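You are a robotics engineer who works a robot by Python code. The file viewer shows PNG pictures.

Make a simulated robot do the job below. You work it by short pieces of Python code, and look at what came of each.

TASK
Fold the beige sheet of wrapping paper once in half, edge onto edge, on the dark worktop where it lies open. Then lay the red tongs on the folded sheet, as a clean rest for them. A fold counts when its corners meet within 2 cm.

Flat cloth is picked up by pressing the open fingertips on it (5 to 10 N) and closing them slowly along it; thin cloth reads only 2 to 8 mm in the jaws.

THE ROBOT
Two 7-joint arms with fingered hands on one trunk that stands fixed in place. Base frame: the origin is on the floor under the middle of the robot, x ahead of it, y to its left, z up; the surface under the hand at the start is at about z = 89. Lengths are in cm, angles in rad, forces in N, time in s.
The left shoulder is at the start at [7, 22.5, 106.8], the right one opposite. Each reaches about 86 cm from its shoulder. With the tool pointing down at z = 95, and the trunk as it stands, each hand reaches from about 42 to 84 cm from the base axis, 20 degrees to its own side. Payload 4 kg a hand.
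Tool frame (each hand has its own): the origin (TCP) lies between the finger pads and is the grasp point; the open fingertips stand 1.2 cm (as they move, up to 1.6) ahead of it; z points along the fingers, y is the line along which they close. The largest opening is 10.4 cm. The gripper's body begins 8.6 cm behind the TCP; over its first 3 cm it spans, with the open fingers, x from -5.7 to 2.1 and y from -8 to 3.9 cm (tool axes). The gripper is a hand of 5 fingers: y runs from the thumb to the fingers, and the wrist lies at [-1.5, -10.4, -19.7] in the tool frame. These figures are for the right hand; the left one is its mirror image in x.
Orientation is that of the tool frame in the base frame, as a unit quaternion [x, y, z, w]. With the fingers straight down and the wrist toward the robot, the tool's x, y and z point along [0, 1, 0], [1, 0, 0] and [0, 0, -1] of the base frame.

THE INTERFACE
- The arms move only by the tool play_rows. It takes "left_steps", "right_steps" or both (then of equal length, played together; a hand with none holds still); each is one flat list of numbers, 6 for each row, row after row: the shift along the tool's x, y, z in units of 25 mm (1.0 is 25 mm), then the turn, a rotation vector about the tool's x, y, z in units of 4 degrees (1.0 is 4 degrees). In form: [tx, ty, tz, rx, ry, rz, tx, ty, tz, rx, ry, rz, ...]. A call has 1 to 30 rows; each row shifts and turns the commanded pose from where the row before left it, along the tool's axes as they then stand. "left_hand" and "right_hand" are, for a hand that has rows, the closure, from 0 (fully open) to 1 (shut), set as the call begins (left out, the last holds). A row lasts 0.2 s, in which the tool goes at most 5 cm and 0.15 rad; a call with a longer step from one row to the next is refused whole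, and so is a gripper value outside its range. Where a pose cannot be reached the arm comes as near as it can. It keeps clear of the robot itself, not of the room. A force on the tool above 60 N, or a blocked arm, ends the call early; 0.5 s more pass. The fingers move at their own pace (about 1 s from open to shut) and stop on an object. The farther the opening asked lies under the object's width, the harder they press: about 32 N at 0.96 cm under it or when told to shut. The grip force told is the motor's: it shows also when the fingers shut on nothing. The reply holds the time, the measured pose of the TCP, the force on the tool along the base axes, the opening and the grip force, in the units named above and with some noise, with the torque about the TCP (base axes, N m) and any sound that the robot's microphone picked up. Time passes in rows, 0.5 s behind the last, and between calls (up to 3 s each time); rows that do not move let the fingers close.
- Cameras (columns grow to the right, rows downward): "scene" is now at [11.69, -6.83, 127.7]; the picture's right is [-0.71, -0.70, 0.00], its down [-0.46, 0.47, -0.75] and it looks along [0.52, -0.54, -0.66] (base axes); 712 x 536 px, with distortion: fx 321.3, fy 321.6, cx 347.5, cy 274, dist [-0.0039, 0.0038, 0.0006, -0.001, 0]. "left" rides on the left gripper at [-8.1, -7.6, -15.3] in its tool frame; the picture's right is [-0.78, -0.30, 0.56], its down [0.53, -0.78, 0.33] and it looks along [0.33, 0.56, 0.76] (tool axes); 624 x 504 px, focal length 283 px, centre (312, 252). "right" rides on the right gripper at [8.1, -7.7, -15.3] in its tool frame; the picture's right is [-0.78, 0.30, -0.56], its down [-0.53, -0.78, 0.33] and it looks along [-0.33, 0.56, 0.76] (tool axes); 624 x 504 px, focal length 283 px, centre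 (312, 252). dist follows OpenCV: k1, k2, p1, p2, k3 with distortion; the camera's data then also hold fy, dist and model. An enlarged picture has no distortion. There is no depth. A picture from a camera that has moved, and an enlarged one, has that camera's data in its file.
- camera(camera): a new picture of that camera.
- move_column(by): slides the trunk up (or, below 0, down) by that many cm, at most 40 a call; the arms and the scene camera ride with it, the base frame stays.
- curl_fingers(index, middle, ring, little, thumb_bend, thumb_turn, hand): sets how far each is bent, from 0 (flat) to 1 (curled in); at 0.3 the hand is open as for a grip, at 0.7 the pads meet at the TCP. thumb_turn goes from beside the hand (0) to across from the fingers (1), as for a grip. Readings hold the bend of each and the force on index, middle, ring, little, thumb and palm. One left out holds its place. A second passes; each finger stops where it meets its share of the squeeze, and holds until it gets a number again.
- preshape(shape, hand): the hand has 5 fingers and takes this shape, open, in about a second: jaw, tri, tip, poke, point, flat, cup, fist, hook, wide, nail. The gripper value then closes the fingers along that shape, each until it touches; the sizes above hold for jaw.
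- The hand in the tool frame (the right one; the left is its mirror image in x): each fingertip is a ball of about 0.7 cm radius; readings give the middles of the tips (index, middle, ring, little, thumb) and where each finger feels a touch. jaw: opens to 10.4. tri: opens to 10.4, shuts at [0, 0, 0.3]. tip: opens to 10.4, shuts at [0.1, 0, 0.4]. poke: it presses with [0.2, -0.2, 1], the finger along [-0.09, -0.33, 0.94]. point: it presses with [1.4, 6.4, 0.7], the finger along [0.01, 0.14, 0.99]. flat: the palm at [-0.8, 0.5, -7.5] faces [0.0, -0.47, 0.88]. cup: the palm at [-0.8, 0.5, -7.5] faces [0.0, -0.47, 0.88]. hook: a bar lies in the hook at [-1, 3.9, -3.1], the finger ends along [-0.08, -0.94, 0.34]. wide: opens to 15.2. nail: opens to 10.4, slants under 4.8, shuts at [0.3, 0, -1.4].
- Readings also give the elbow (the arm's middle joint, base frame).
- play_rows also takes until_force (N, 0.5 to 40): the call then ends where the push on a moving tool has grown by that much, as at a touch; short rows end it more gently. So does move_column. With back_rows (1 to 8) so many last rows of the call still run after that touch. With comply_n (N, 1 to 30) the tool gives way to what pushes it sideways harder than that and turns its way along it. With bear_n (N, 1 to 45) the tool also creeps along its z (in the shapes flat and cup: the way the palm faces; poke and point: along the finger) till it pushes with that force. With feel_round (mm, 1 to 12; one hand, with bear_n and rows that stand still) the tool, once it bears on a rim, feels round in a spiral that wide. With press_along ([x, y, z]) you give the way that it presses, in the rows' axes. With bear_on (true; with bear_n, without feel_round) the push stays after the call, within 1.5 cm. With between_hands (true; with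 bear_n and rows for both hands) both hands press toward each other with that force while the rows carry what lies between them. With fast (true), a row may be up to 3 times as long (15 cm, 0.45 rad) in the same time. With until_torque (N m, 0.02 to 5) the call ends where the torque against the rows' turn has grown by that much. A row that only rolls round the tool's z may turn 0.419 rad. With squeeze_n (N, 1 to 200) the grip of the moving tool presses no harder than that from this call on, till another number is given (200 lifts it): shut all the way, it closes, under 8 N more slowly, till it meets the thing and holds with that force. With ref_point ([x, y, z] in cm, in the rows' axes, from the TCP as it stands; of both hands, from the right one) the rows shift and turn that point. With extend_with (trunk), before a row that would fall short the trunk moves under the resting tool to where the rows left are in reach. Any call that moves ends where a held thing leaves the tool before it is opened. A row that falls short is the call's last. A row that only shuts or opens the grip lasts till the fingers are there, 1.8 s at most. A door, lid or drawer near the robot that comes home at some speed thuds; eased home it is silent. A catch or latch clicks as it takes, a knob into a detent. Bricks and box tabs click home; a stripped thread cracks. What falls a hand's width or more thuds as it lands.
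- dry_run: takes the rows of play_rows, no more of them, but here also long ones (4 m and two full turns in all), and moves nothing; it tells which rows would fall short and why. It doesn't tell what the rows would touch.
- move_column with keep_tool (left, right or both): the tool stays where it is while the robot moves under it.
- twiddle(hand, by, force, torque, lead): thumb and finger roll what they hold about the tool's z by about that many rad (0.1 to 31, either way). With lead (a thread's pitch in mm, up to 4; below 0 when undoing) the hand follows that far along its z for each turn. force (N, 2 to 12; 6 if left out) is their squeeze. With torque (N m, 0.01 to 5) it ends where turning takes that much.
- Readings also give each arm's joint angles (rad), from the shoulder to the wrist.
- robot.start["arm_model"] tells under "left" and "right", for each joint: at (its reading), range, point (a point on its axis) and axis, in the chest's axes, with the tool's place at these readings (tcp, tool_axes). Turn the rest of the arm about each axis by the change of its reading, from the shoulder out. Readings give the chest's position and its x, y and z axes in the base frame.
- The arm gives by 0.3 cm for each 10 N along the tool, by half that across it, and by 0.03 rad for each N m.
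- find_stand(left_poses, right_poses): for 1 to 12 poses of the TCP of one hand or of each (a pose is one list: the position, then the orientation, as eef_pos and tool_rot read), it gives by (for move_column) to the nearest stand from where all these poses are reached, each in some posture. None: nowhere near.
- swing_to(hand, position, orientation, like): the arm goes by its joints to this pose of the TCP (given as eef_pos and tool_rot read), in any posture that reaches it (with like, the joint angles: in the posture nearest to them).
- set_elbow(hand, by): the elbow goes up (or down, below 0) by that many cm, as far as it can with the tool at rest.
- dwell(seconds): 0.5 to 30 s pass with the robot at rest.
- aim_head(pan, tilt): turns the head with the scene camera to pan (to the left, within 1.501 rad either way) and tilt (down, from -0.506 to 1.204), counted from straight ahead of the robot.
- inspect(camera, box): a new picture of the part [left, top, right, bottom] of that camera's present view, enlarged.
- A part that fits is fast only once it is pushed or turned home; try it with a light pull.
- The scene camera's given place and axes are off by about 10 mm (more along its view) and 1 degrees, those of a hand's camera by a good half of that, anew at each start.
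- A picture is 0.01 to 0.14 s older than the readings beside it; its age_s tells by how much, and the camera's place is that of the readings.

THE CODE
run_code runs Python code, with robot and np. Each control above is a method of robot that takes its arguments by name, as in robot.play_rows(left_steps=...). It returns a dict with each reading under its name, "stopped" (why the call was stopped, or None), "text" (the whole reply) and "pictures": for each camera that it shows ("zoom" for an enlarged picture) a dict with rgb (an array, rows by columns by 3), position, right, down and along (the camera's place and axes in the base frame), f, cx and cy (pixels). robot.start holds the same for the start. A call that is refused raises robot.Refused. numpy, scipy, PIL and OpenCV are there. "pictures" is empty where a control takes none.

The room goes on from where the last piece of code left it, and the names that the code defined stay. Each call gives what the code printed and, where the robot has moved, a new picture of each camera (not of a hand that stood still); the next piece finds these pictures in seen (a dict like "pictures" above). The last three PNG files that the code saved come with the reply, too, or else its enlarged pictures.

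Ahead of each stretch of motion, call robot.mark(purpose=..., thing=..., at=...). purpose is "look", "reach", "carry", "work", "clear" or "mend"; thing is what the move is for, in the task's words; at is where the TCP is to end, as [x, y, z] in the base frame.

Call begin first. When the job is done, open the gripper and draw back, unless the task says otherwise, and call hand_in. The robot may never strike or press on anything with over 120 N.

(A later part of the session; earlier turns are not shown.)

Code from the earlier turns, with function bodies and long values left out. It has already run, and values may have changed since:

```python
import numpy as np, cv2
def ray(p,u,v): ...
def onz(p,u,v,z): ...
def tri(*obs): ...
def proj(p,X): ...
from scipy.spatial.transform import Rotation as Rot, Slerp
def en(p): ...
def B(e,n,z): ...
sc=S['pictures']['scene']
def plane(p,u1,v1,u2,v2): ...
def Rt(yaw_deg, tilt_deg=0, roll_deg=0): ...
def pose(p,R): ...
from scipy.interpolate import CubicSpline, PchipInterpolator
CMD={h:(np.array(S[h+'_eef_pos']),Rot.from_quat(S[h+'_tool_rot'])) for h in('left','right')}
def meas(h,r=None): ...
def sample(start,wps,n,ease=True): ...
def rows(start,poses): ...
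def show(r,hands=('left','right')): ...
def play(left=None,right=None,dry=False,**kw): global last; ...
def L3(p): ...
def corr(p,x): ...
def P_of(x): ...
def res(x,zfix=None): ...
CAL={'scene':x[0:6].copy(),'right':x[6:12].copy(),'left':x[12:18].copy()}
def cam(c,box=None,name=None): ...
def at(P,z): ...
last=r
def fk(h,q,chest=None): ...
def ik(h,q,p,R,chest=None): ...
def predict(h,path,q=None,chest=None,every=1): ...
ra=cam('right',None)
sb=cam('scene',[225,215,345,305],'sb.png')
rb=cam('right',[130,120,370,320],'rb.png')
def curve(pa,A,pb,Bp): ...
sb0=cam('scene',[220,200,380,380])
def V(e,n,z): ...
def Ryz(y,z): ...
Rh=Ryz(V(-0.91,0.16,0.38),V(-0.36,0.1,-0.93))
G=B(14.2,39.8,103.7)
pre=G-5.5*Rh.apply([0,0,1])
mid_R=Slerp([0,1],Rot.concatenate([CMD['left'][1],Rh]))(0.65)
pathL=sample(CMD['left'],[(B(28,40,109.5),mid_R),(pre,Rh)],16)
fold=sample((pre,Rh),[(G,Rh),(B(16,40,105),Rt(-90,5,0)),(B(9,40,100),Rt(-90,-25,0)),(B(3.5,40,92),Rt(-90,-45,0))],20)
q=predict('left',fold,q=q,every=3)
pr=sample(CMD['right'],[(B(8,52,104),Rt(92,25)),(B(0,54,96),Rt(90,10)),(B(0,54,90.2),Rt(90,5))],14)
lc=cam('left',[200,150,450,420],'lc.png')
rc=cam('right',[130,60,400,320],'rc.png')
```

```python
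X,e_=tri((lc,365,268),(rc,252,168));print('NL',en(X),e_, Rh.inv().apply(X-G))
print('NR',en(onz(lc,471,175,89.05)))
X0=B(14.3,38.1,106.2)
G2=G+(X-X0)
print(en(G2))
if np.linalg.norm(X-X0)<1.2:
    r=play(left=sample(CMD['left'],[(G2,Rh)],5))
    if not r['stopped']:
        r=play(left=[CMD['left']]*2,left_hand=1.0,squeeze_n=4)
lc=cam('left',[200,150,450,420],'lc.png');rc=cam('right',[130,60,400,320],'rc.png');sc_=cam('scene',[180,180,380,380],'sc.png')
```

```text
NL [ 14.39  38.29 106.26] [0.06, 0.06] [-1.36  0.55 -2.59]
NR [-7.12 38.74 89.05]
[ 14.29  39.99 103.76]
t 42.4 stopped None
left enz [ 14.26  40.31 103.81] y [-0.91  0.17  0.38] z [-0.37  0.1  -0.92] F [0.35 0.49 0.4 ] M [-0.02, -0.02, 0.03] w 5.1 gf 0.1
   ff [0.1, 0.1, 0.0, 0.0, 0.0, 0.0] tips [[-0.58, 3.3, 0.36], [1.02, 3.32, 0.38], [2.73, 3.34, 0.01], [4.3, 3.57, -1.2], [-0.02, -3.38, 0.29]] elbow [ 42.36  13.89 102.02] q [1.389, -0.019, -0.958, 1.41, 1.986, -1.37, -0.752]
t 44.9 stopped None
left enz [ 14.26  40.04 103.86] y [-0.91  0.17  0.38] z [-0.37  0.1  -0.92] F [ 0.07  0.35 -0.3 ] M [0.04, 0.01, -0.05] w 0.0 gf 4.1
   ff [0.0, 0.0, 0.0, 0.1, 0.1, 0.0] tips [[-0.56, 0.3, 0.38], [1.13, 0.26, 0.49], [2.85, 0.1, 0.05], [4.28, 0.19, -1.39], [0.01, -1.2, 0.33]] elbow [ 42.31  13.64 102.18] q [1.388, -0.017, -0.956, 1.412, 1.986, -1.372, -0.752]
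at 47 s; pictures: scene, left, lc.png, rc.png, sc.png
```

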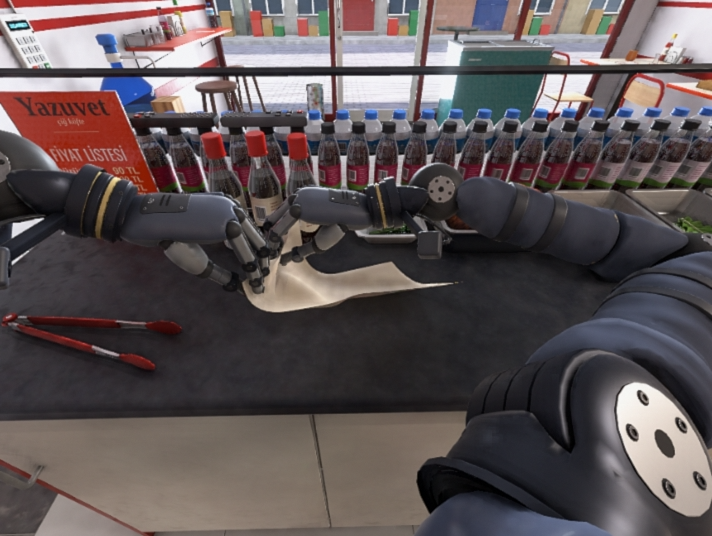

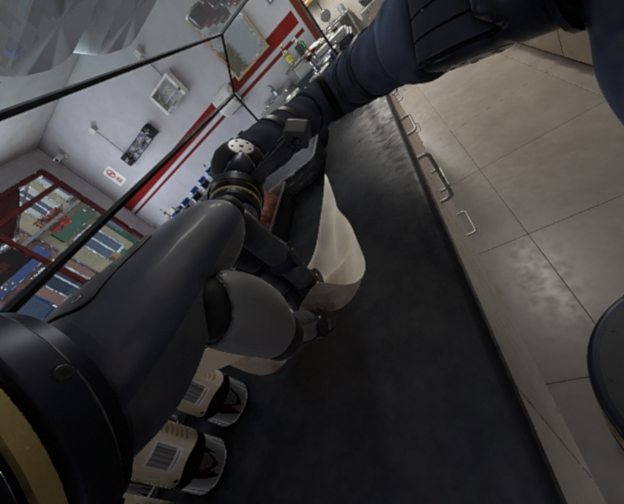

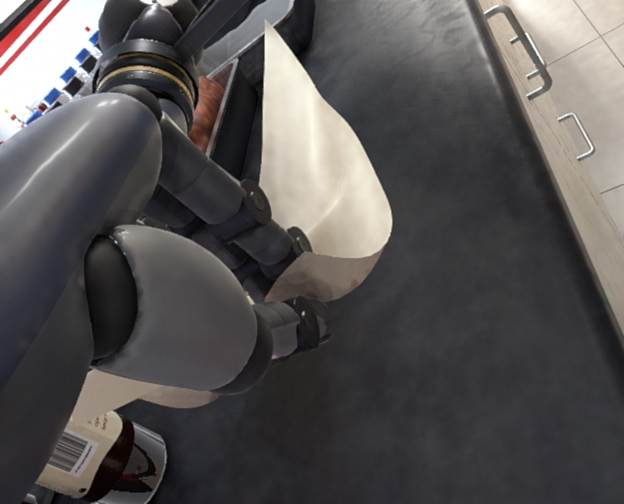

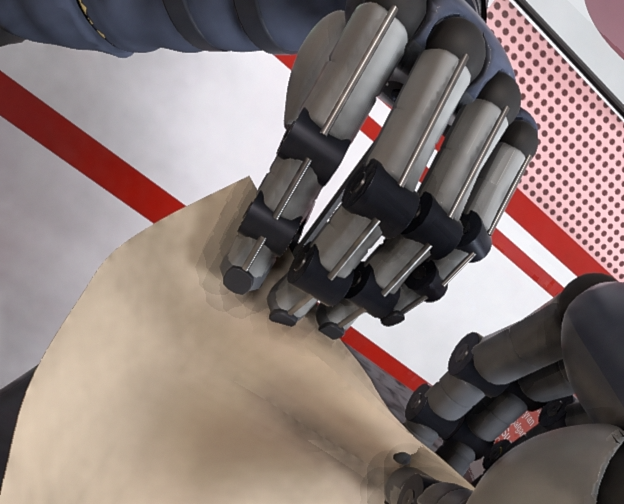

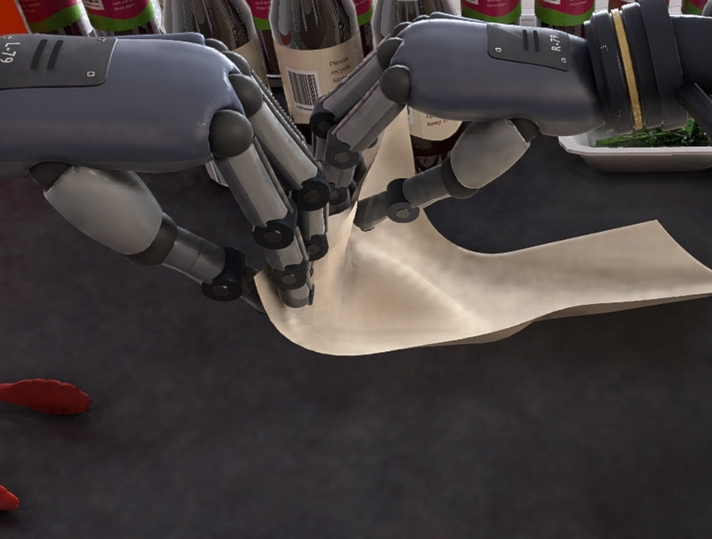

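```python
p,R=CMD['right']
tg=(B(4,50,107.5),Rt(92,25))
path=[CMD['right']]*2+sample(CMD['right'],[(p-4*R.apply([0,0,1]),Rt(92,36)),tg],7)
predict('right',path,every=2)
robot.mark(purpose='clear',thing='beige sheet of wrapping paper',at=L3(tg[0]))
r=play(right=path,right_hand=0.55)
show(r,['left'])
lc=cam('left',None,'lc.png');sc_=cam('scene',[180,180,480,405],'sc.png')
```

```text
0 elbow [-37.01  40.81 103.98] wrist [ -8.04  50.43 109.68] q [-1.08  1.35  1.25  2.3   2.22 -0.5  -0.64] err 0.000
2 elbow [-37.15  40.62 103.91] wrist [ -8.47  50.38 110.79] q [-1.08  1.35  1.29  2.3   2.21 -0.55 -0.59] err 0.000
4 elbow [-37.42  40.23 103.72] wrist [-10.21  50.52 114.62] q [-1.05  1.33  1.42  2.27  2.19 -0.73 -0.47] err 0.000
6 elbow [-37.35  40.34 103.81] wrist [-12.37  51.3  118.65] q [-1.01  1.33  1.53  2.2   2.2  -0.97 -0.41] err 0.000
8 elbow [-37.15  40.65 104.07] wrist [-13.74  52.13 120.96] q [-0.99  1.35  1.59  2.13  2.21 -1.12 -0.39] err 0.000
t 50.0 stopped None
right enz [  4.07  50.03 107.44] y [ 0.91 -0.03  0.42] z [ 0.42 -0.01 -0.91] F [-0.21 -0.92 -1.2 ] M [0.04, 0.02, 0.0] w 4.73 gf 0.1
   ff [0.0, 0.0, 0.1, 0.0, 0.0, 0.0] tips [[0.66, 3.0, 0.44], [-1.17, 3.07, 0.37], [-2.84, 3.13, -0.07], [-4.29, 3.26, -1.19], [0.01, -3.19, 0.22]] elbow [-36.44  41.51 102.61] q [-0.789, 1.356, 1.44, 2.131, 2.169, -1.168, -0.34]
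t 50.0 stopped None
left enz [ 14.23  40.07 103.86] y [-0.91  0.17  0.38] z [-0.37  0.09 -0.92] F [-0.71  0.    0.1 ] M [0.06, 0.01, 0.0] w 0.0 gf 4.2
   ff [0.1, 0.0, 0.0, 0.0, 0.0, 0.1] tips [[-0.72, 0.33, 0.39], [1.12, 0.08, 0.37], [2.69, 0.01, 0.01], [4.28, 0.19, -1.39], [0.04, -0.96, 0.37]] elbow [ 42.45  13.78 101.76] q [1.398, -0.023, -0.951, 1.405, 1.99, -1.377, -0.745]
at 50 s; pictures: scene, right, lc.png, sc.png
```

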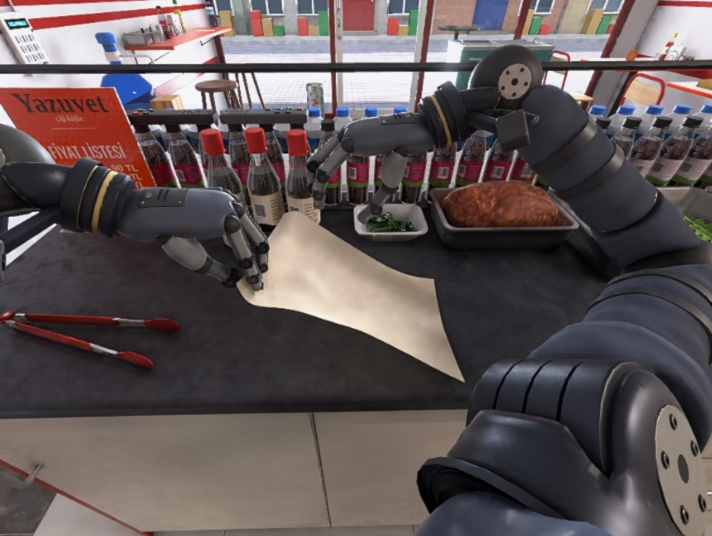

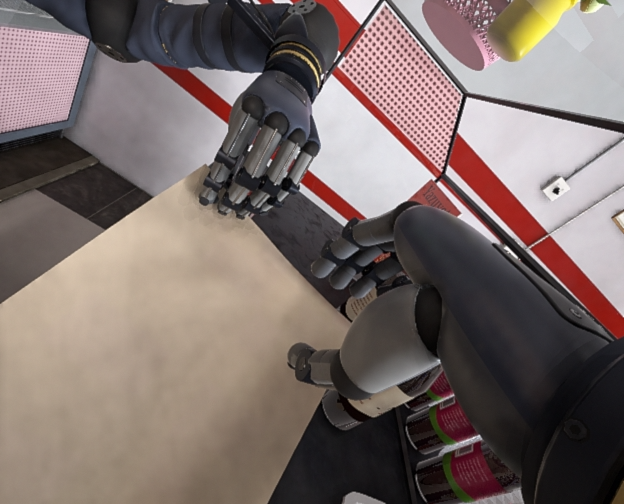

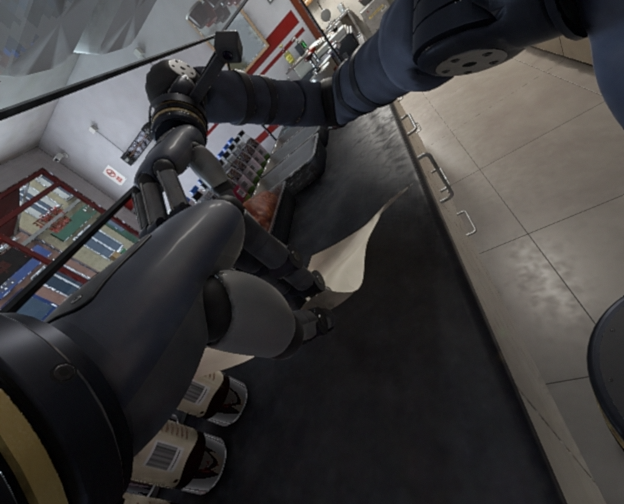

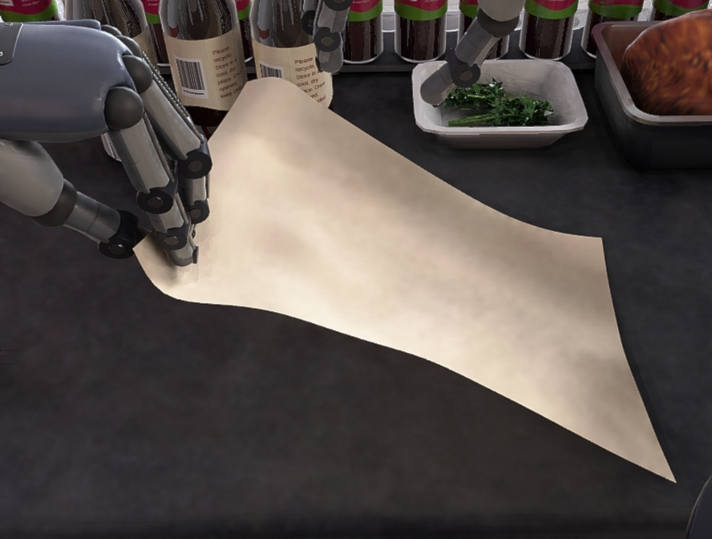

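```python
rf=corr(seen['right'],CAL['right'])
print('NR',en(onz(sc_,676,482,89.05)),en(onz(lc,412,184,89.05)),en(tri((sc_,676,482),(lc,412,184))[0]))
print('FR',en(onz(sc_,602,238,89.05)))
X,e_=tri((sc_,134,250),(rf,206,163));pl,Rl=meas('left');print('NL',en(X),e_,Rl.inv().apply(X-pl))
print('near edge')
curve(rf,[(190,175),(150,200),(100,234),(50,268),(0,302)],sc_,[(134,250),(150,280),(178,297),(270,308),(350,335),(440,362),(550,418),(676,482)])
print('left edge')
curve(rf,[(255,220),(290,262),(320,295),(348,322)],sc_,[(205,190),(215,135),(230,108),(248,82),(270,78)])
print('far edge')
curve(rf,[(322,398),(300,440),(270,500)],sc_,[(270,78),(300,90),(335,110),(400,150),(500,212),(550,232),(602,238)])
rd=cam('right',[150,130,400,400],'rd.png');sd=cam('scene',[220,190,360,320],'sd.png')
```

```text
NR [-12.13  35.5   89.05] [-16.56  35.12  89.05] [-11.04  34.12  92.21]
FR [-12.38  56.08  89.05]
NL [ 15.35  37.91 105.49] [0.05, 0.05] [-1.87 -0.75 -2.12]
near edge
(190, 175) [ 14.78  37.41 103.91] [0.0, 0.0]
(150, 200) [ 10.04  36.78 102.84] [0.02, 0.02]
(100, 234) [  5.89  36.19 101.47] [0.0, 0.0]
(50, 268) [  2.74  35.76 100.48] [0.0, 0.0]
(0, 302) [ 0.41 35.37 99.51] [0.01, 0.01]
left edge
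(255, 220) [ 13.26  44.17 104.86] [0.01, 0.01]
(290, 262) [ 14.34  49.71 102.55] [0.0, 0.0]
(320, 295) [ 14.9   55.22 100.78] [0.0, 0.0]
(348, 322) [ 14.51  60.23 100.04] [0.0, 0.0]
far edge
(322, 398) [ 5.5  58.57 97.68] [0.02, 0.02]
(300, 440) [ 2.28 57.92 95.62] [0.02, 0.02]
(270, 500) [-1.49 57.39 92.93] [0.01, 0.01]
at 50 s; pictures: rd.png, sd.png
```

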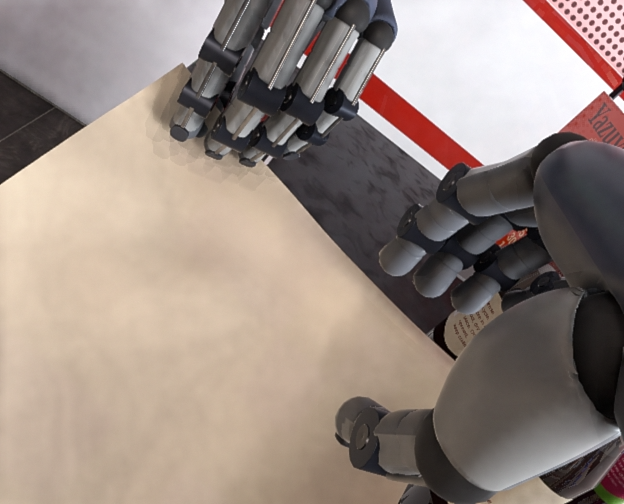

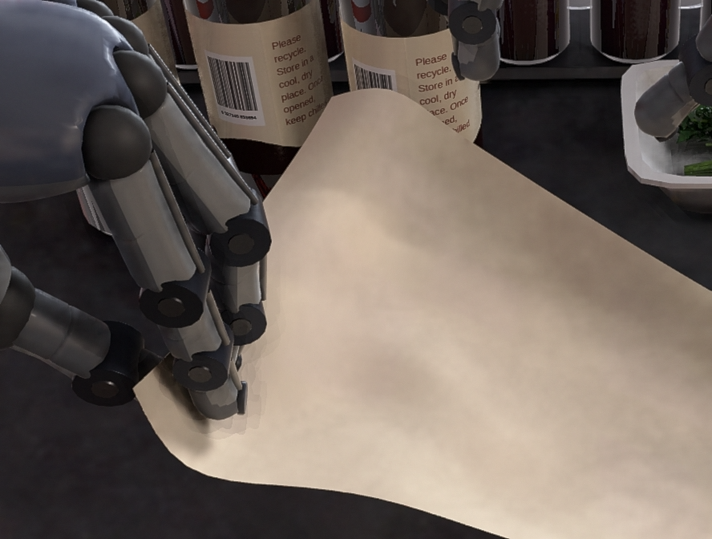

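```python
CMD['left']=meas('left');CMD['right']=meas('right')
tl=(B(26.5,41,99.5),Rt(-90,38,15));tr=(B(-9,54,97),Rt(90,0))
pL=sample(CMD['left'],[tl],12);pR=sample(CMD['right'],[(B(-4,52.5,104),Rt(91,12)),tr],12)
predict('left',pL,every=4);predict('right',pR,every=3)
play(left=pL,right=pR,dry=True)
```

```text
0 elbow [ 42.65  13.64 101.47] wrist [ 32.01  37.87 117.73] q [ 1.38 -0.01 -0.95  1.42  1.99 -1.37 -0.76] err 0.000
4 elbow [43.91 11.64 98.53] wrist [ 37.49  37.52 114.45] q [ 1.29  0.06 -0.88  1.39  2.04 -1.4  -0.93] err 0.000
8 elbow [44.54  9.83 95.89] wrist [ 43.9   37.33 110.31] q [ 1.2   0.11 -0.81  1.29  2.1  -1.47 -1.16] err 0.000
11 elbow [44.6   9.33 95.1 ] wrist [ 46.7   37.33 108.39] q [ 1.18  0.12 -0.77  1.23  2.14 -1.52 -1.27] err 0.000
0 elbow [-36.5   41.45 102.46] wrist [-14.17  52.27 121.13] q [-0.79  1.35  1.45  2.12  2.17 -1.2  -0.35] err 0.000
3 elbow [-36.97  40.69 101.71] wrist [-16.73  53.41 121.53] q [-0.79  1.31  1.49  2.07  2.16 -1.38 -0.39] err 0.000
6 elbow [-37.55  39.68 100.94] wrist [-18.74  54.56 120.68] q [-0.82  1.27  1.5   2.03  2.1  -1.54 -0.45] err 0.000
9 elbow [-38.26  38.34 100.11] wrist [-19.45  55.3  118.09] q [-0.86  1.22  1.47  2.03  2.01 -1.6  -0.52] err 0.000
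11 elbow [-38.55  37.77  99.82] wrist [-19.45  55.5  116.72] q [-0.88  1.2   1.45  2.04  1.97 -1.61 -0.55] err 0.000
every row is in reach
left fingertips at the last pose, as now bent (base frame): [[47.1, -10.3, 99.2], [48.7, -11.2, 99.4], [50.1, -11.8, 100.0], [51.5, -12.1, 101.4], [48.4, -9.9, 98.5]]
right fingertips at the last pose, as now bent (base frame): [[33.4, -42.1, 96.7], [34.7, -43.2, 96.7], [35.9, -44.4, 97.1], [37.1, -45.3, 98.3], [29.4, -46.9, 96.8]]
at 50 s; pictures: scene
```

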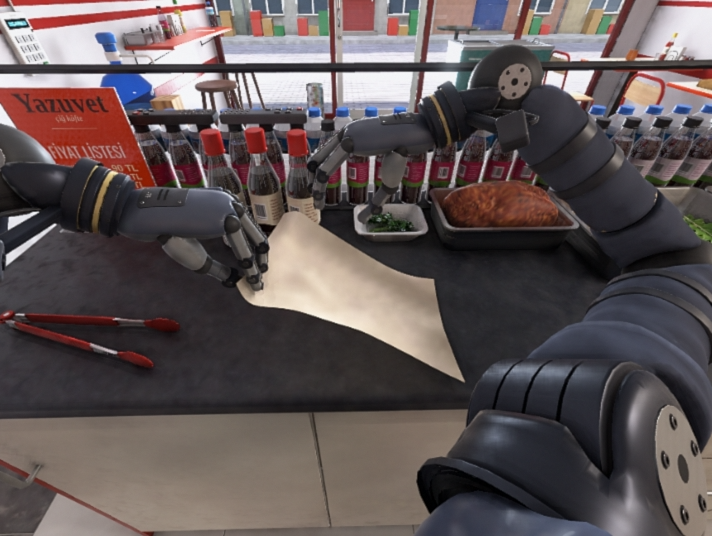

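```python
ch=np.array(last['chest position'])
for dz in(8,14):
    print('trunk +',dz)
    qr=last['right_joint angles'];ql=last['left_joint angles']
    for k in np.linspace(0,dz,8):
        qr,pts,e=ik('right',qr,*CMD['right'],chest=ch+[0,0,k]);ql,ptl,e=ik('left',ql,*CMD['left'],chest=ch+[0,0,k])
    print(en(pts[3]),en(ptl[3]))
    c2=ch+[0,0,dz]
    qr=predict('right',pR+sample(tr,[(B(-9,54,88),Rt(90,0))],5),q=qr,chest=c2,every=8)
    ql=predict('left',pL+sample(tl,[(B(26.5,46,99.5),Rt(-90,38,15)),(B(18,46,106),Rt(-90,10,10)),(B(9,46,105),Rt(-90,-25,10)),(B(3.5,46,91),Rt(-90,-20,10))],20),q=ql,chest=c2,every=4)
```

```text
trunk + 8
[-38.19  38.32 107.77] [ 42.67  12.21 104.87]
0 elbow [-38.29  38.12 107.63] wrist [-14.17  52.27 121.13] q [-0.87  1.21  1.3   2.22  2.1  -1.07 -0.51] err 0.000
8 elbow [-39.74  35.12 106.81] wrist [-19.34  55.11 119.02] q [-0.97  1.11  1.35  2.1   1.96 -1.41 -0.65] err 0.000
16 elbow [-40.57  32.79 106.07] wrist [-19.45  55.5  107.72] q [-1.05  1.04  1.05  2.07  1.78 -1.18 -0.84] err 0.000
0 elbow [ 42.82  11.92 104.53] wrist [ 32.01  37.87 117.73] q [ 1.23  0.03 -1.02  1.48  1.92 -1.31 -0.85] err 0.000
4 elbow [ 43.7    9.74 102.04] wrist [ 37.48  37.52 114.45] q [ 1.15  0.1  -0.95  1.42  1.98 -1.35 -1.05] err 0.000
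8 elbow [ 43.98   8.03 100.01] wrist [ 43.9   37.33 110.31] q [ 1.08  0.14 -0.87  1.29  2.07 -1.44 -1.3 ] err 0.000
12 elbow [ 43.4    8.91 100.27] wrist [ 46.9   38.68 108.39] q [ 1.09  0.1  -0.84  1.13  2.11 -1.51 -1.45] err 0.000
16 elbow [ 40.97  13.46 104.26] wrist [ 43.59  43.48 111.76] q [ 1.22 -0.04 -0.89  0.94  2.06 -1.51 -1.46] err 0.000
20 elbow [ 38.01  17.5  113.88] wrist [ 26.74  44.05 125.41] q [ 1.53 -0.19 -1.11  1.13  1.83 -1.5  -1.07] err 0.000
24 elbow [ 29.12  20.78 119.69] wrist [  9.95  44.04 127.18] q [ 1.74 -0.47 -1.3   1.05  1.66 -1.56 -0.9 ] err 0.000
28 elbow [ 27.7   21.53 115.23] wrist [  6.62  44.04 118.97] q [ 1.59 -0.52 -1.43  1.08  1.59 -1.42 -0.84] err 0.000
31 elbow [ 27.8   21.4  111.65] wrist [  6.59  44.04 113.07] q [ 1.47 -0.51 -1.51  1.09  1.55 -1.31 -0.85] err 0.000
trunk + 14
[-39.07  36.3  112.55] [ 42.33  10.87 107.54]
0 elbow [-39.18  36.03 112.45] wrist [-14.17  52.27 121.13] q [-0.93  1.13  1.15  2.24  2.05 -0.95 -0.65] err 0.000
8 elbow [-40.53  33.3  112.68] wrist [-19.34  55.11 119.02] q [-1.05  1.06  1.22  2.11  1.91 -1.25 -0.77] err 0.000
16 elbow [-40.55  33.25 112.65] wrist [-19.45  55.5  107.72] q [-1.09  1.07  0.88  2.01  1.77 -0.99 -0.94] err 0.000
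0 elbow [ 42.46  10.56 107.25] wrist [ 32.01  37.87 117.73] q [ 1.13  0.06 -1.08  1.48  1.87 -1.27 -0.94] err 0.000
4 elbow [ 43.11   8.42 105.18] wrist [ 37.48  37.52 114.45] q [ 1.06  0.11 -1.    1.41  1.95 -1.32 -1.16] err 0.000
8 elbow [ 43.19   7.   103.66] wrist [ 43.89  37.33 110.31] q [ 1.    0.14 -0.92  1.25  2.05 -1.42 -1.43] err 0.000
12 elbow [ 42.54   8.22 104.15] wrist [ 46.9   38.68 108.39] q [ 1.02  0.1  -0.89  1.07  2.09 -1.5  -1.58] err 0.000
16 elbow [ 40.27  12.86 107.79] wrist [ 43.59  43.48 111.76] q [ 1.14 -0.05 -0.93  0.89  2.04 -1.49 -1.57] err 0.000
20 elbow [ 38.59  16.84 116.26] wrist [ 26.74  44.05 125.41] q [ 1.42 -0.16 -1.18  1.18  1.77 -1.43 -1.11] err 0.000
24 elbow [ 30.04  20.93 122.03] wrist [  9.95  44.04 127.18] q [ 1.61 -0.45 -1.38  1.12  1.58 -1.49 -0.88] err 0.000
28 elbow [ 27.83  21.39 117.61] wrist [  6.62  44.04 118.97] q [ 1.46 -0.51 -1.52  1.1   1.51 -1.35 -0.85] err 0.000
31 elbow [ 27.37  20.98 114.09] wrist [  6.59  44.04 113.07] q [ 1.34 -0.51 -1.6   1.06  1.47 -1.24 -0.88] err 0.000
at 50 s; pictures: none, as the robot has not moved
```

```python
robot.mark(purpose='reach',thing='beige sheet of wrapping paper',at=L3(tr[0]))
r=robot.move_column(by=8,keep_tool='both');last=r;show(r)
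CMD['left']=meas('left');CMD['right']=meas('right')
pL=sample(CMD['left'],[tl],12);pR=sample(CMD['right'],[(B(-4,52.5,104),Rt(91,12)),tr],12)
q=predict('right',pR,every=20)
if not r['stopped'] and last['right_elbow'][2]>104:
    robot.mark(purpose='work',thing='beige sheet of wrapping paper',at=L3(tl[0]))
    r=play(left=pL,right=pR)
    if not r['stopped']:
        r=robot.preshape(shape='flat',hand='right');last=r;show(r,['right'])
sc_=cam('scene',[130,210,480,470],'sc.png')
```

```text
t 51.7 stopped None
left enz [ 14.37  40.25 103.79] y [-0.91  0.17  0.38] z [-0.37  0.09 -0.92] F [-0.71 -0.71  0.4 ] M [-0.03, 0.02, 0.0] w 0.0 gf 4.3
   ff [0.1, 0.1, 0.0, 0.0, 0.2, 0.0] tips [[-0.72, 0.33, 0.39], [1.12, 0.08, 0.37], [2.69, 0.01, 0.01], [4.28, 0.19, -1.39], [0.04, -0.96, 0.37]] elbow [ 42.7   11.94 105.1 ] q [1.25, 0.026, -1.038, 1.466, 1.927, -1.307, -0.841]
right enz [  4.1   50.03 107.46] y [ 0.91 -0.03  0.42] z [ 0.42 -0.01 -0.91] F [ 0.49 -0.07 -0.4 ] M [-0.01, 0.04, -0.01] w 4.73 gf 0.0
   ff [0.0, 0.0, 0.1, 0.1, 0.0, 0.1] tips [[0.66, 3.0, 0.44], [-1.17, 3.07, 0.37], [-2.84, 3.13, -0.07], [-4.29, 3.26, -1.19], [0.01, -3.19, 0.22]] elbow [-38.21  38.54 107.79] q [-0.852, 1.213, 1.264, 2.225, 2.096, -1.035, -0.497]
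0 elbow [-38.29  38.23 107.64] wrist [-14.13  52.3  121.16] q [-0.85  1.21  1.28  2.22  2.09 -1.07 -0.5 ] err 0.000
11 elbow [-40.09  34.53 106.8 ] wrist [-19.45  55.5  116.72] q [-1.    1.09  1.29  2.09  1.88 -1.41 -0.69] err 0.000
t 54.9 stopped None
left enz [26.58 41.06 99.55] y [-0.79 -0.    0.61] z [-0.59  0.26 -0.76] F [ 0.14  0.57 -0.2 ] M [0.0, 0.0, 0.03] w 0.0 gf 3.8
   ff [0.0, 0.0, 0.0, 0.0, 0.0, 0.0] tips [[-0.72, 0.33, 0.39], [1.12, 0.08, 0.37], [2.69, 0.01, 0.01], [4.28, 0.19, -1.39], [0.04, -0.96, 0.37]] elbow [43.47  7.66 99.63] q [1.056, 0.133, -0.829, 1.196, 2.101, -1.504, -1.426]
right enz [-9.03 54.17 96.89] y [ 1. -0.  0.] z [ 0.  0. -1.] F [ 0.57 -0.42 -0.8 ] M [0.05, -0.02, 0.03] w 4.73 gf 0.1
   ff [0.1, 0.1, 0.1, 0.1, 0.1, 0.1] tips [[0.66, 3.0, 0.44], [-1.17, 3.07, 0.37], [-2.84, 3.13, -0.07], [-4.29, 3.26, -1.19], [0.01, -3.19, 0.22]] elbow [-39.06  34.89 103.94] q [-0.801, 1.059, 1.178, 2.084, 1.822, -1.501, -0.675]
t 55.8 stopped None
right enz [-9.   54.16 96.93] y [ 1. -0.  0.] z [ 0.    0.01 -1.  ] F [ 0.   -0.42  0.2 ] M [-0.01, -0.02, 0.0] w 0.0 gf 0.1
   ff [0.1, 0.0, 0.1, 0.0, 0.0, 0.1] tips [[1.03, 9.18, -1.92], [-1.04, 9.9, -1.19], [-3.26, 9.1, -1.7], [-5.42, 7.13, -3.11], [4.48, 5.27, -4.53]] elbow [-39.06  34.89 103.94] q [-0.801, 1.059, 1.18, 2.086, 1.822, -1.501, -0.674]
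at 57 s; pictures: scene, right, left, sc.png
```

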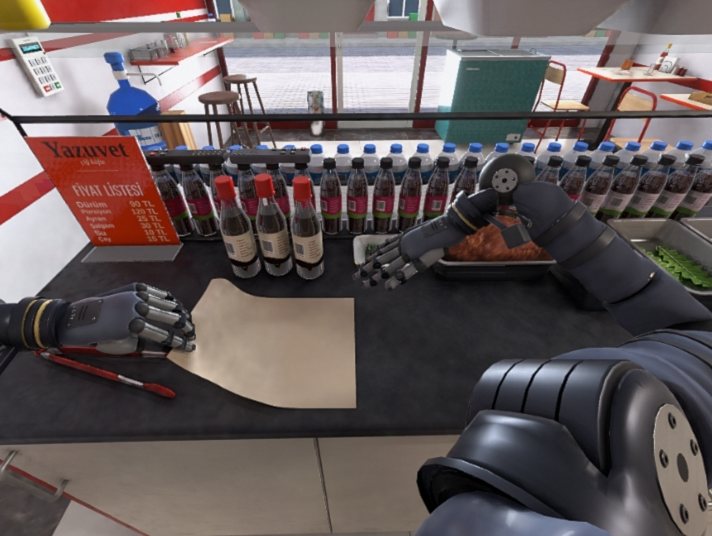

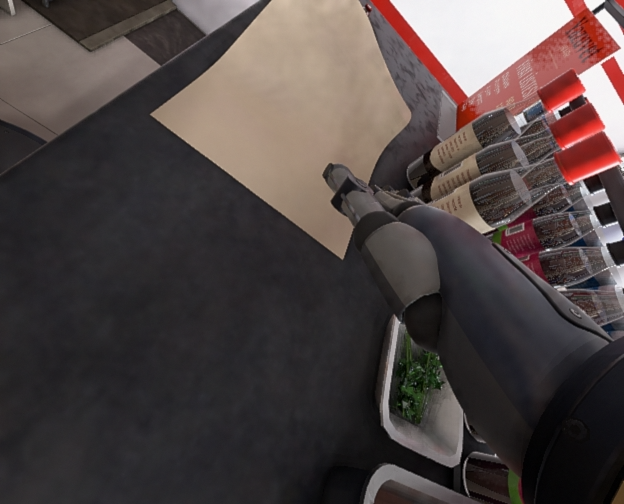

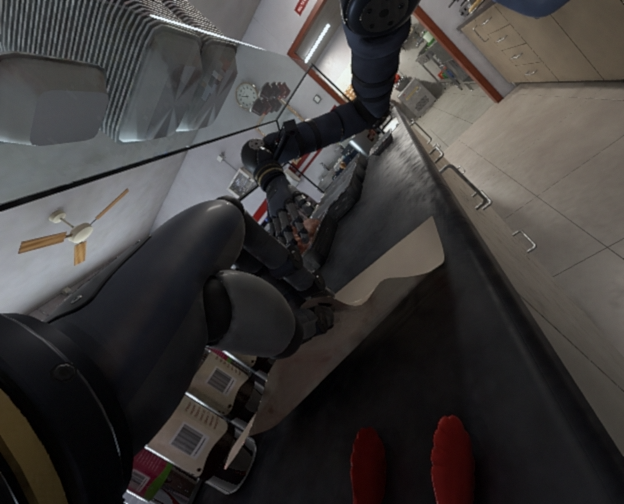

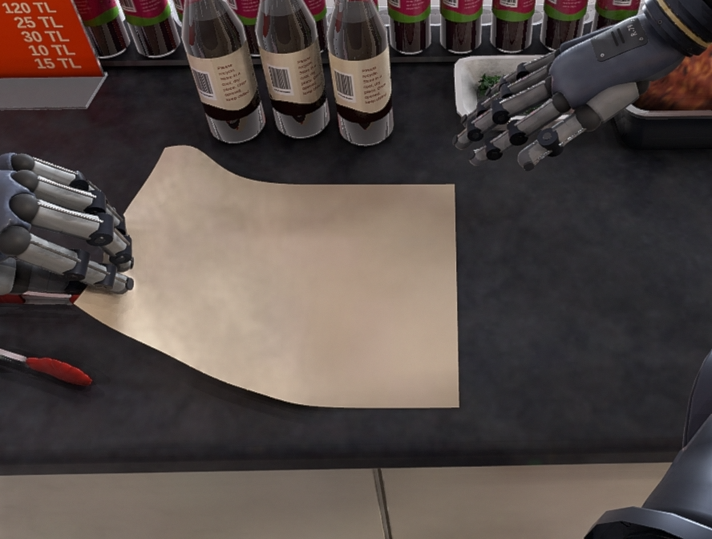

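```python
rf=corr(seen['right'],CAL['right']);lf=corr(seen['left'],CAL['left']);sf=corr(seen['scene'],CAL['scene'])
print('NR',en(onz(sc_,459,407,89.05)),en(onz(rf,150,114,89.05)),en(onz(lf,433,216,89.05)))
print('FR',en(onz(sc_,455,184,89.05)),en(onz(rf,343,260,89.05)))
print('FL',en(tri((lf,224,469),(sc_,166,148))[0]),tri((lf,224,469),(sc_,166,148))[1])
X,e_=tri((sc_,75,301),(lf,333,297));pl,Rl=meas('left');print('NL',en(X),e_,Rl.inv().apply(X-pl))
def nz(p,u,v):
    o,d=ray(p,u,v);o=en(o);d=en(d);return (round(o[1],1),round(o[2],1),round(np.degrees(np.arctan2(d[2],d[1])),1))
for uv in[(0,208),(190,148),(160,15),(260,48),(50,150),(60,55),(0,50),(150,140),(240,50),(300,62)]: print('left',uv,nz(lf,*uv))
for uv in[(350,118),(350,33),(260,30),(120,33)]: print('scene',uv,nz(sf,*uv))
print('scene0',nz(corr(sc,CAL['scene']),350,70))
le=cam('left',[0,0,340,260],'le.png');ld=cam('left',[200,200,470,490],'ld.png')
```

```text
NR [ 2.47 36.31 89.05] [ 2.57 36.09 89.05] [ 2.64 36.11 89.05]
FR [ 2.08 59.79 89.05] [ 2.06 59.65 89.05]
FL [30.29 60.21 94.33] [0.09, 0.09]
NL [28.16 38.59 99.98] [0.11, 0.11] [-2.06 -0.98 -1.94]
left (0, 208) (np.float64(29.4), np.float64(105.2), np.float64(35.2))
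left (190, 148) (np.float64(29.4), np.float64(105.2), np.float64(34.8))
left (160, 15) (np.float64(29.4), np.float64(105.2), np.float64(66.4))
left (260, 48) (np.float64(29.4), np.float64(105.2), np.float64(65.7))
left (50, 150) (np.float64(29.4), np.float64(105.2), np.float64(41.5))
left (60, 55) (np.float64(29.4), np.float64(105.2), np.float64(56.1))
left (0, 50) (np.float64(29.4), np.float64(105.2), np.float64(56.1))
left (150, 140) (np.float64(29.4), np.float64(105.2), np.float64(39.4))
left (240, 50) (np.float64(29.4), np.float64(105.2), np.float64(63.2))
left (300, 62) (np.float64(29.4), np.float64(105.2), np.float64(64.5))
scene (350, 118) (np.float64(12.9), np.float64(137.1), np.float64(-15.5))
scene (350, 33) (np.float64(12.9), np.float64(137.1), np.float64(-4.5))
scene (260, 30) (np.float64(12.9), np.float64(137.1), np.float64(-4.1))
scene (120, 33) (np.float64(12.9), np.float64(137.1), np.float64(-4.3))
scene0 (np.float64(12.9), np.float64(129.1), np.float64(-9.0))
at 57 s; pictures: le.png, ld.png
```

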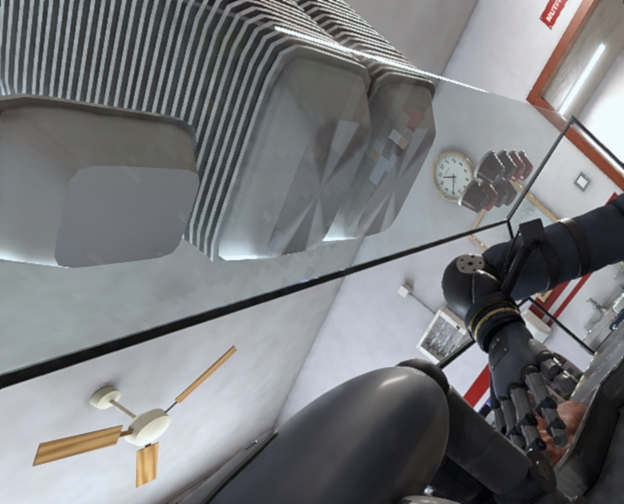

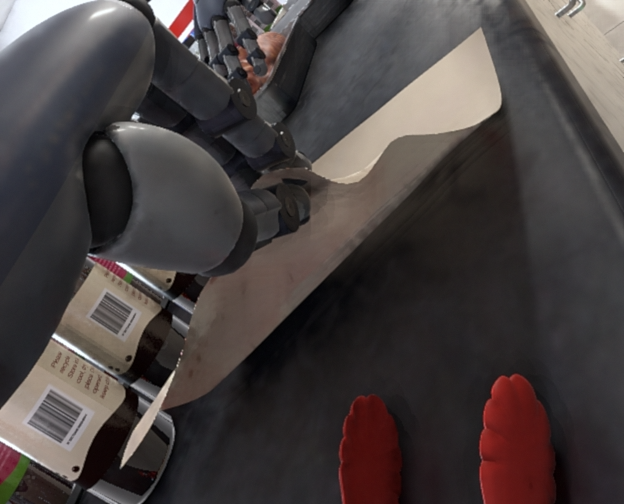

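```python
Rpin=Rt(102,0);tipR=np.array([-1.04,9.9,-1.19])
def pinpose(e,n,z,R=Rpin,tip=tipR): return (B(e,n,z)-R.apply(tip),R)
pR=sample(CMD['right'],[pinpose(3.4,56.6,93),pinpose(3.6,56.6,90.6)],7)
predict('right',pR,every=3)
robot.mark(purpose='reach',thing='beige sheet of wrapping paper',at=L3(pinpose(3.6,56.6,89.9)[0]))
r=play(right=pR)
if not r['stopped']:
    r=play(right=[CMD['right']]*6,bear_n=6,bear_on=True)
sc_=cam('scene',[130,210,480,470],'sc.png')
```

```text
0 elbow [-38.68  35.62 104.69] wrist [-18.93  56.64 116.23] q [-0.8   1.09  1.14  2.05  1.83 -1.48 -0.72] err 0.000
3 elbow [-37.55  38.73 106.93] wrist [-16.63  60.96 112.69] q [-0.78  1.22  0.94  1.9   1.89 -1.39 -0.95] err 0.000
6 elbow [-37.51  38.79 106.95] wrist [-16.21  61.28 109.13] q [-0.79  1.22  0.84  1.87  1.88 -1.29 -1.01] err 0.000
t 58.7 stopped None
right enz [-6.41 57.69 89.36] y [ 0.98 -0.21  0.01] z [ 0.01  0.   -1.  ] F [-0.57  0.57  0.1 ] M [-0.01, -0.02, -0.03] w 0.0 gf 0.1
   ff [0.1, 0.1, 0.0, 0.0, 0.0, 0.0] tips [[1.14, 9.31, -1.98], [-1.14, 10.57, -1.99], [-3.33, 9.65, -2.31], [-5.42, 7.57, -3.55], [4.11, 5.63, -4.68]] elbow [-37.77  38.64 106.81] q [-0.796, 1.216, 0.843, 1.878, 1.88, -1.29, -1.014]
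t 60.4 stopped None
right enz [-7.16 57.82 87.85] y [ 0.98 -0.21  0.01] z [ 0.01  0.   -1.  ] F [ 0.42 -0.14 -0.1 ] M [-0.02, 0.0, 0.01] w 0.0 gf 0.0
   ff [0.0, 0.1, 0.0, 0.1, 0.0, 0.1] tips [[1.11, 9.33, -2.11], [-1.14, 10.57, -1.99], [-3.33, 9.65, -2.31], [-5.42, 7.57, -3.55], [4.11, 5.63, -4.68]] elbow [-38.16  38.31 106.24] q [-0.796, 1.199, 0.817, 1.859, 1.873, -1.278, -1.054]
at 60 s; pictures: scene, right, sc.png
```

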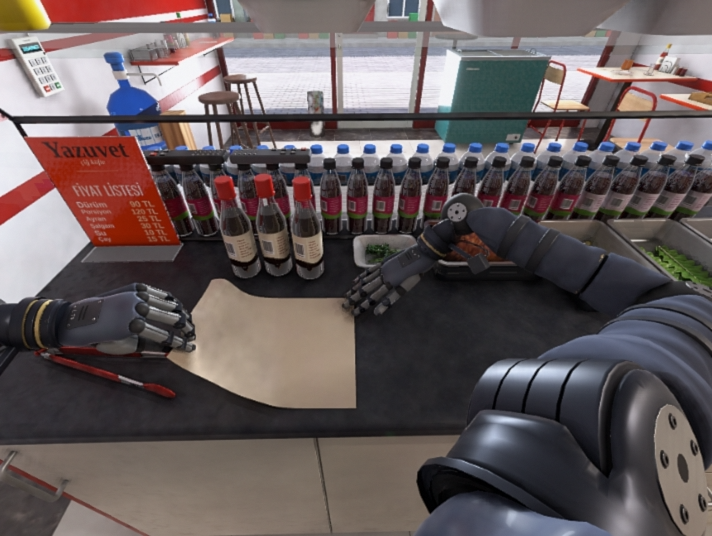

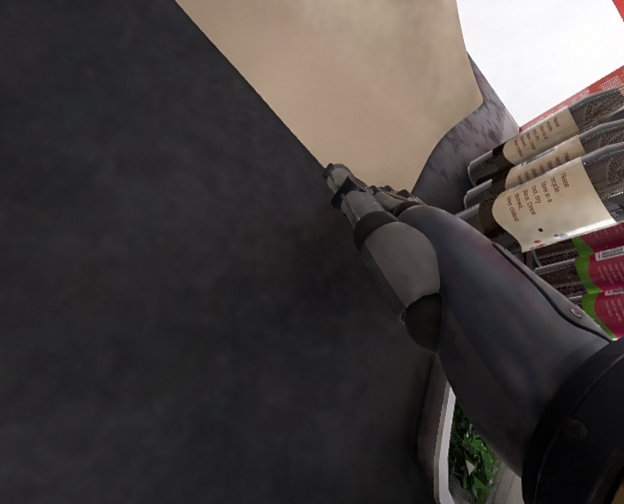

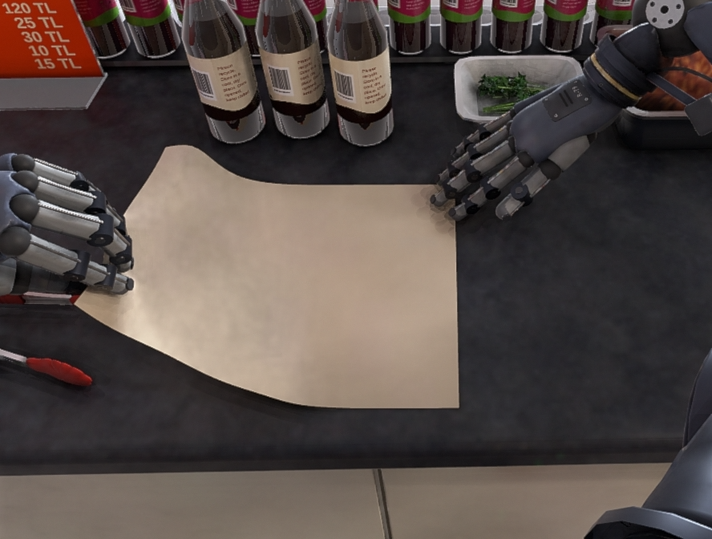

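```python
r=play(right=[CMD['right']]*5,bear_n=6,bear_on=True,press_along=[0,0,1])
p,R=meas('right');print([en(p+R.apply(t)) for t in last['right_fingertips']])
print(r['text'][-500:])
```

```text
t 61.9 stopped None
right enz [-7.   57.73 87.31] y [ 0.98 -0.21  0.02] z [ 0.02  0.   -1.  ] F [0.78 0.49 4.4 ] M [0.33, -0.22, 0.01] w 0.0 gf 0.0
   ff [0.5, 0.0, 0.0, 0.1, 0.0, 0.0] tips [[1.24, 9.4, -2.1], [-1.09, 10.79, -2.15], [-3.33, 9.65, -2.31], [-5.42, 7.57, -3.55], [4.11, 5.63, -4.68]] elbow [-37.63  38.01 106.17] q [-0.789, 1.194, 0.792, 1.848, 1.878, -1.26, -1.075]
[array([ 1.89, 54.54, 89.55]), array([ 3.74, 56.53, 89.63]), array([ 3.1 , 58.96, 89.78]), array([ 1.48, 61.44, 91.  ]), array([-2.43, 52.53, 92.06])]
 [-3.33, 9.65, -2.31], [-5.42, 7.57, -3.55], [4.11, 5.63, -4.68]]
right_touch: [[1.25, 9.41, -1.54], -, -, -, -]
right_joint angles: [-0.789, 1.194, 0.792, 1.848, 1.878, -1.26, -1.075]
right_elbow: [0.27, -53.49, 106.17]
right joints allow a turn about the tool's z of: [3.316, -2.443]
trunk travel left (down, up): [-64.2, 29.8]
chest position: [-0.02, 0.09, 114.84]
chest axes: [[1.0, 0.0001, 0.0002], [-0.0001, 1.0, -0.0002], [-0.0002, 0.0002, 1.0]]
head pan, tilt: [-0.796, 0.723]
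stops so far: 1
at 62 s; pictures: scene, right
```

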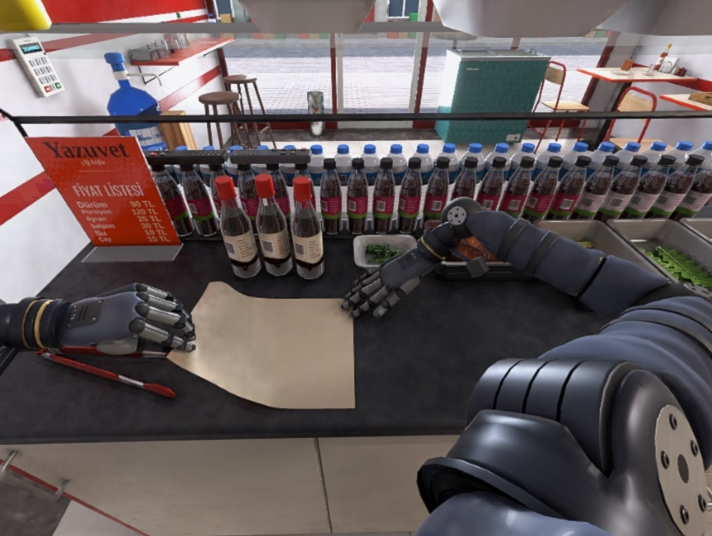

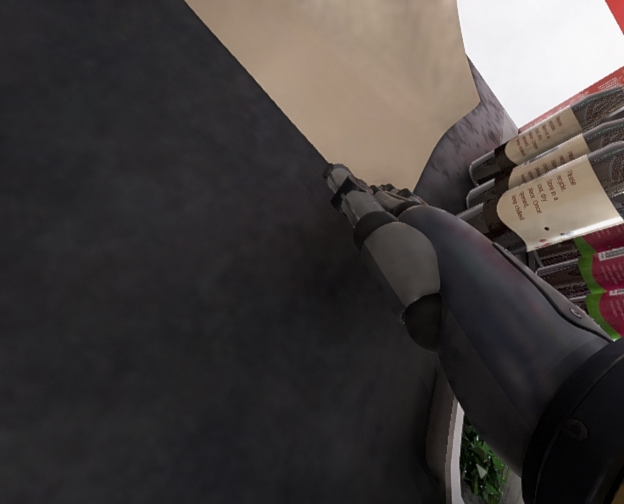

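```python
Rl=Rt(-90,40,12)
tl=(B(25.4,46.5,98.8),Rl)
pL=[CMD['left']]+sample(CMD['left'],[(B(25.7,42,99.3),Rt(-90,39,14)),tl],8)
play(left=pL,dry=True)
robot.mark(purpose='reach',thing='beige sheet of wrapping paper',at=L3(tl[0]))
r=play(left=pL,left_hand=0.8)
show(r,['right'])
sc_=cam('scene',[130,250,380,440],'sc.png');ld=cam('left',[200,200,470,490],'ld.png');rd=cam('right',None,'rd.png')
```

```text
every row is in reach
left fingertips at the last pose, as now bent (base frame): [[50.1, -14.9, 98.5], [51.5, -15.9, 98.8], [52.9, -16.6, 99.3], [54.5, -16.9, 100.6], [51.2, -14.6, 98.0]]
t 64.9 stopped None
left enz [25.43 46.45 98.76] y [-0.76 -0.01  0.64] z [-0.63  0.21 -0.75] F [-0.07  0.07  0.1 ] M [-0.01, 0.0, 0.01] w 2.2 gf 0.1
   ff [0.0, 0.0, 0.0, 0.1, 0.0, 0.0] tips [[-0.64, 1.79, 0.42], [1.08, 1.8, 0.4], [2.78, 1.81, -0.02], [4.4, 2.0, -1.22], [0.02, -1.9, 0.37]] elbow [ 40.65  13.37 104.44] q [1.206, -0.058, -0.946, 0.763, 2.21, -1.566, -1.604]
t 64.9 stopped None
right enz [-6.72 57.7  87.51] y [ 0.98 -0.21  0.03] z [ 0.03  0.   -1.  ] F [ 1.27 -0.42  6.7 ] M [0.46, -0.42, 0.04] w 0.0 gf 0.2
   ff [0.0, 0.1, 0.0, 0.0, 0.1, 0.1] tips [[1.2, 9.52, -2.19], [-1.16, 10.63, -1.93], [-3.33, 9.65, -2.31], [-5.42, 7.57, -3.55], [4.11, 5.63, -4.68]] elbow [-37.68  38.15 106.04] q [-0.785, 1.187, 0.789, 1.848, 1.883, -1.253, -1.084]
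at 65 s; pictures: scene, left, sc.png, ld.png, rd.png
```

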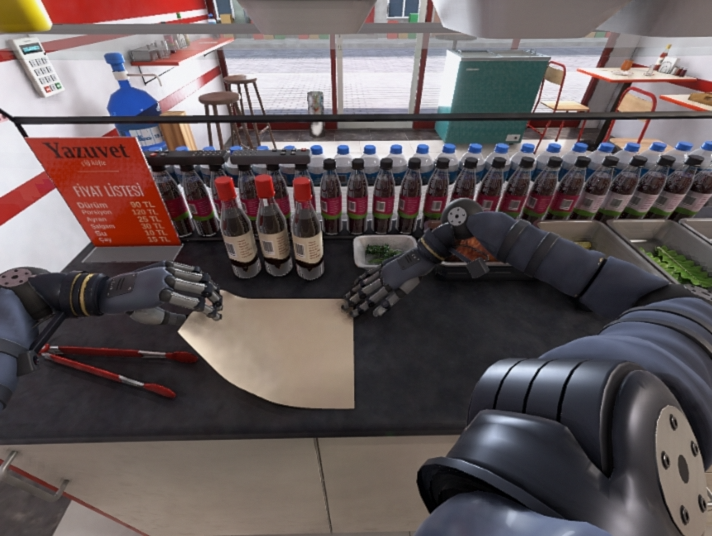

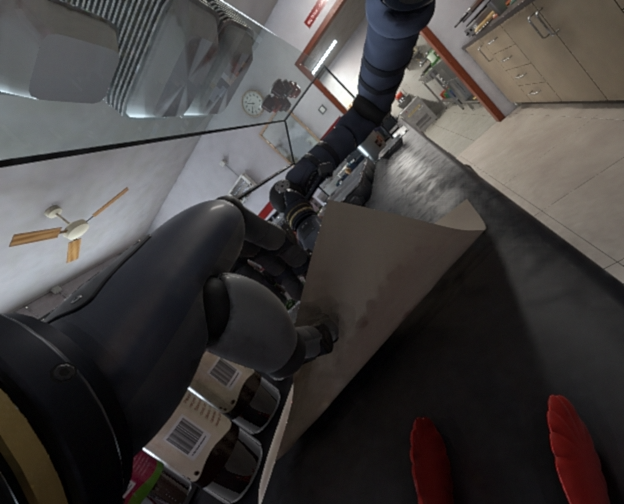

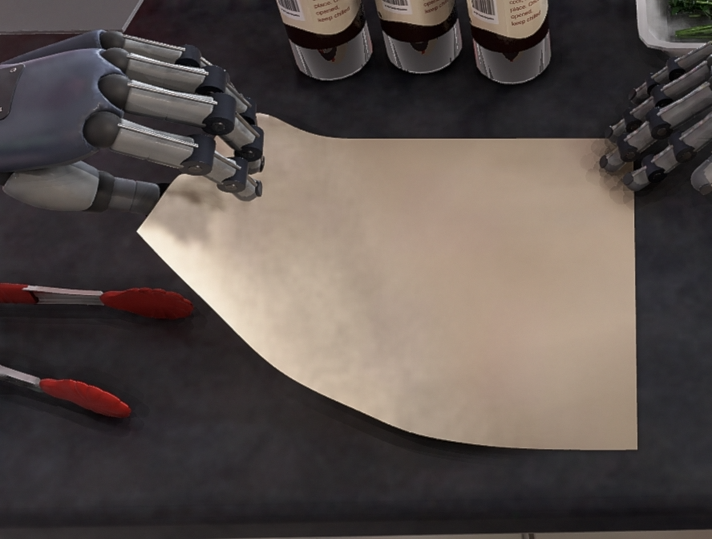

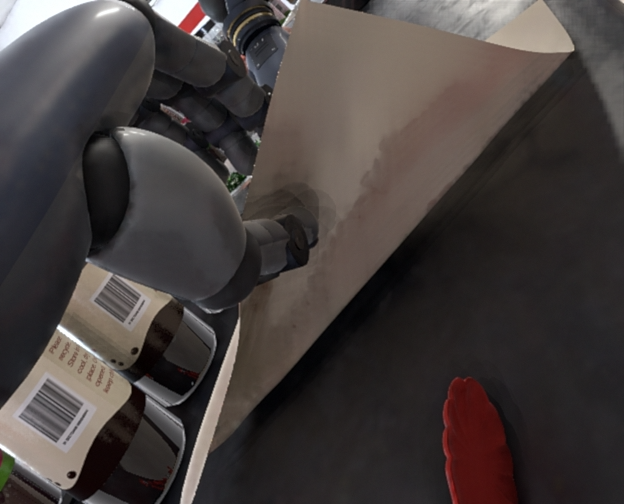

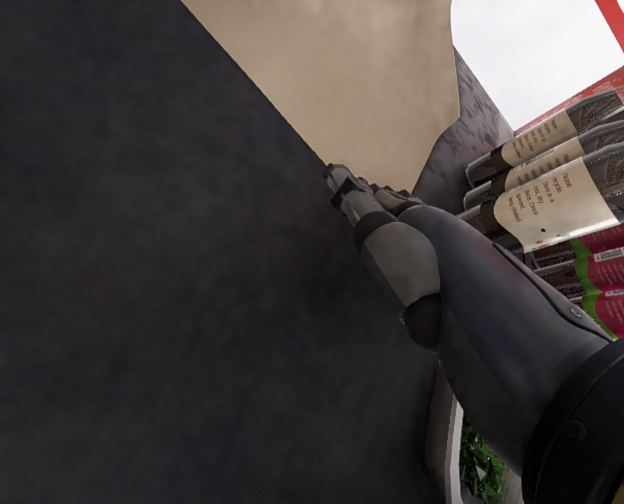

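```python
lf=corr(seen['left'],CAL['left']);sf=corr(seen['scene'],CAL['scene'])
pl,Rl_=meas('left')
NL,e_=tri((sc_,137,231),(lf,327,201));print('NL',en(NL),e_,Rl_.inv().apply(NL-pl))
X,e_=tri((sc_,178,175),(ld,258,160));print('edge',en(X),e_,Rl_.inv().apply(X-pl))
curve(sc_,[(150,213),(165,192),(178,175)],ld,[(300,2),(280,70),(258,160),(246,220),(240,310)])
for t in(26,28,30,32,34):
    o,d=ray(lf,258,502);X=o+t*d;print('FL ray',en(X),proj(sc_,X))
print('NR',en(onz(sc_,637,449,89.05)),'far edge',en(onz(sc_,600,139,89.05)),en(onz(sc_,350,139,89.05)),'right edge',en(onz(sc_,635,200,89.05)))
```

```text
NL [ 26.37  40.42 103.2 ] [0.07, 0.07] [-5.04  2.18 -5.19]
edge [ 26.92  45.61 100.77] [0.35, 0.35] [-0.29  0.16 -2.62]
(150, 213) [ 26.69  42.15 102.33] [0.0, 0.0]
(165, 192) [ 27.49  44.93 100.69] [0.0, 0.0]
(178, 175) [29.05 48.73 97.81] [0.02, 0.02]
FL ray [32.06 57.44 92.82] [201.88 130.03]
FL ray [31.43 59.12 91.93] [222.35 121.87]
FL ray [30.81 60.8  91.05] [241.68 114.16]
FL ray [30.19 62.48 90.16] [259.96 106.88]
FL ray [29.57 64.16 89.27] [277.28  99.98]
NR [ 2.74 36.24 89.05] far edge [ 4.75 59.68 89.05] [23.19 60.06 89.05] right edge [ 2.34 53.8  89.05]
at 65 s; pictures: none, as the robot has not moved
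```

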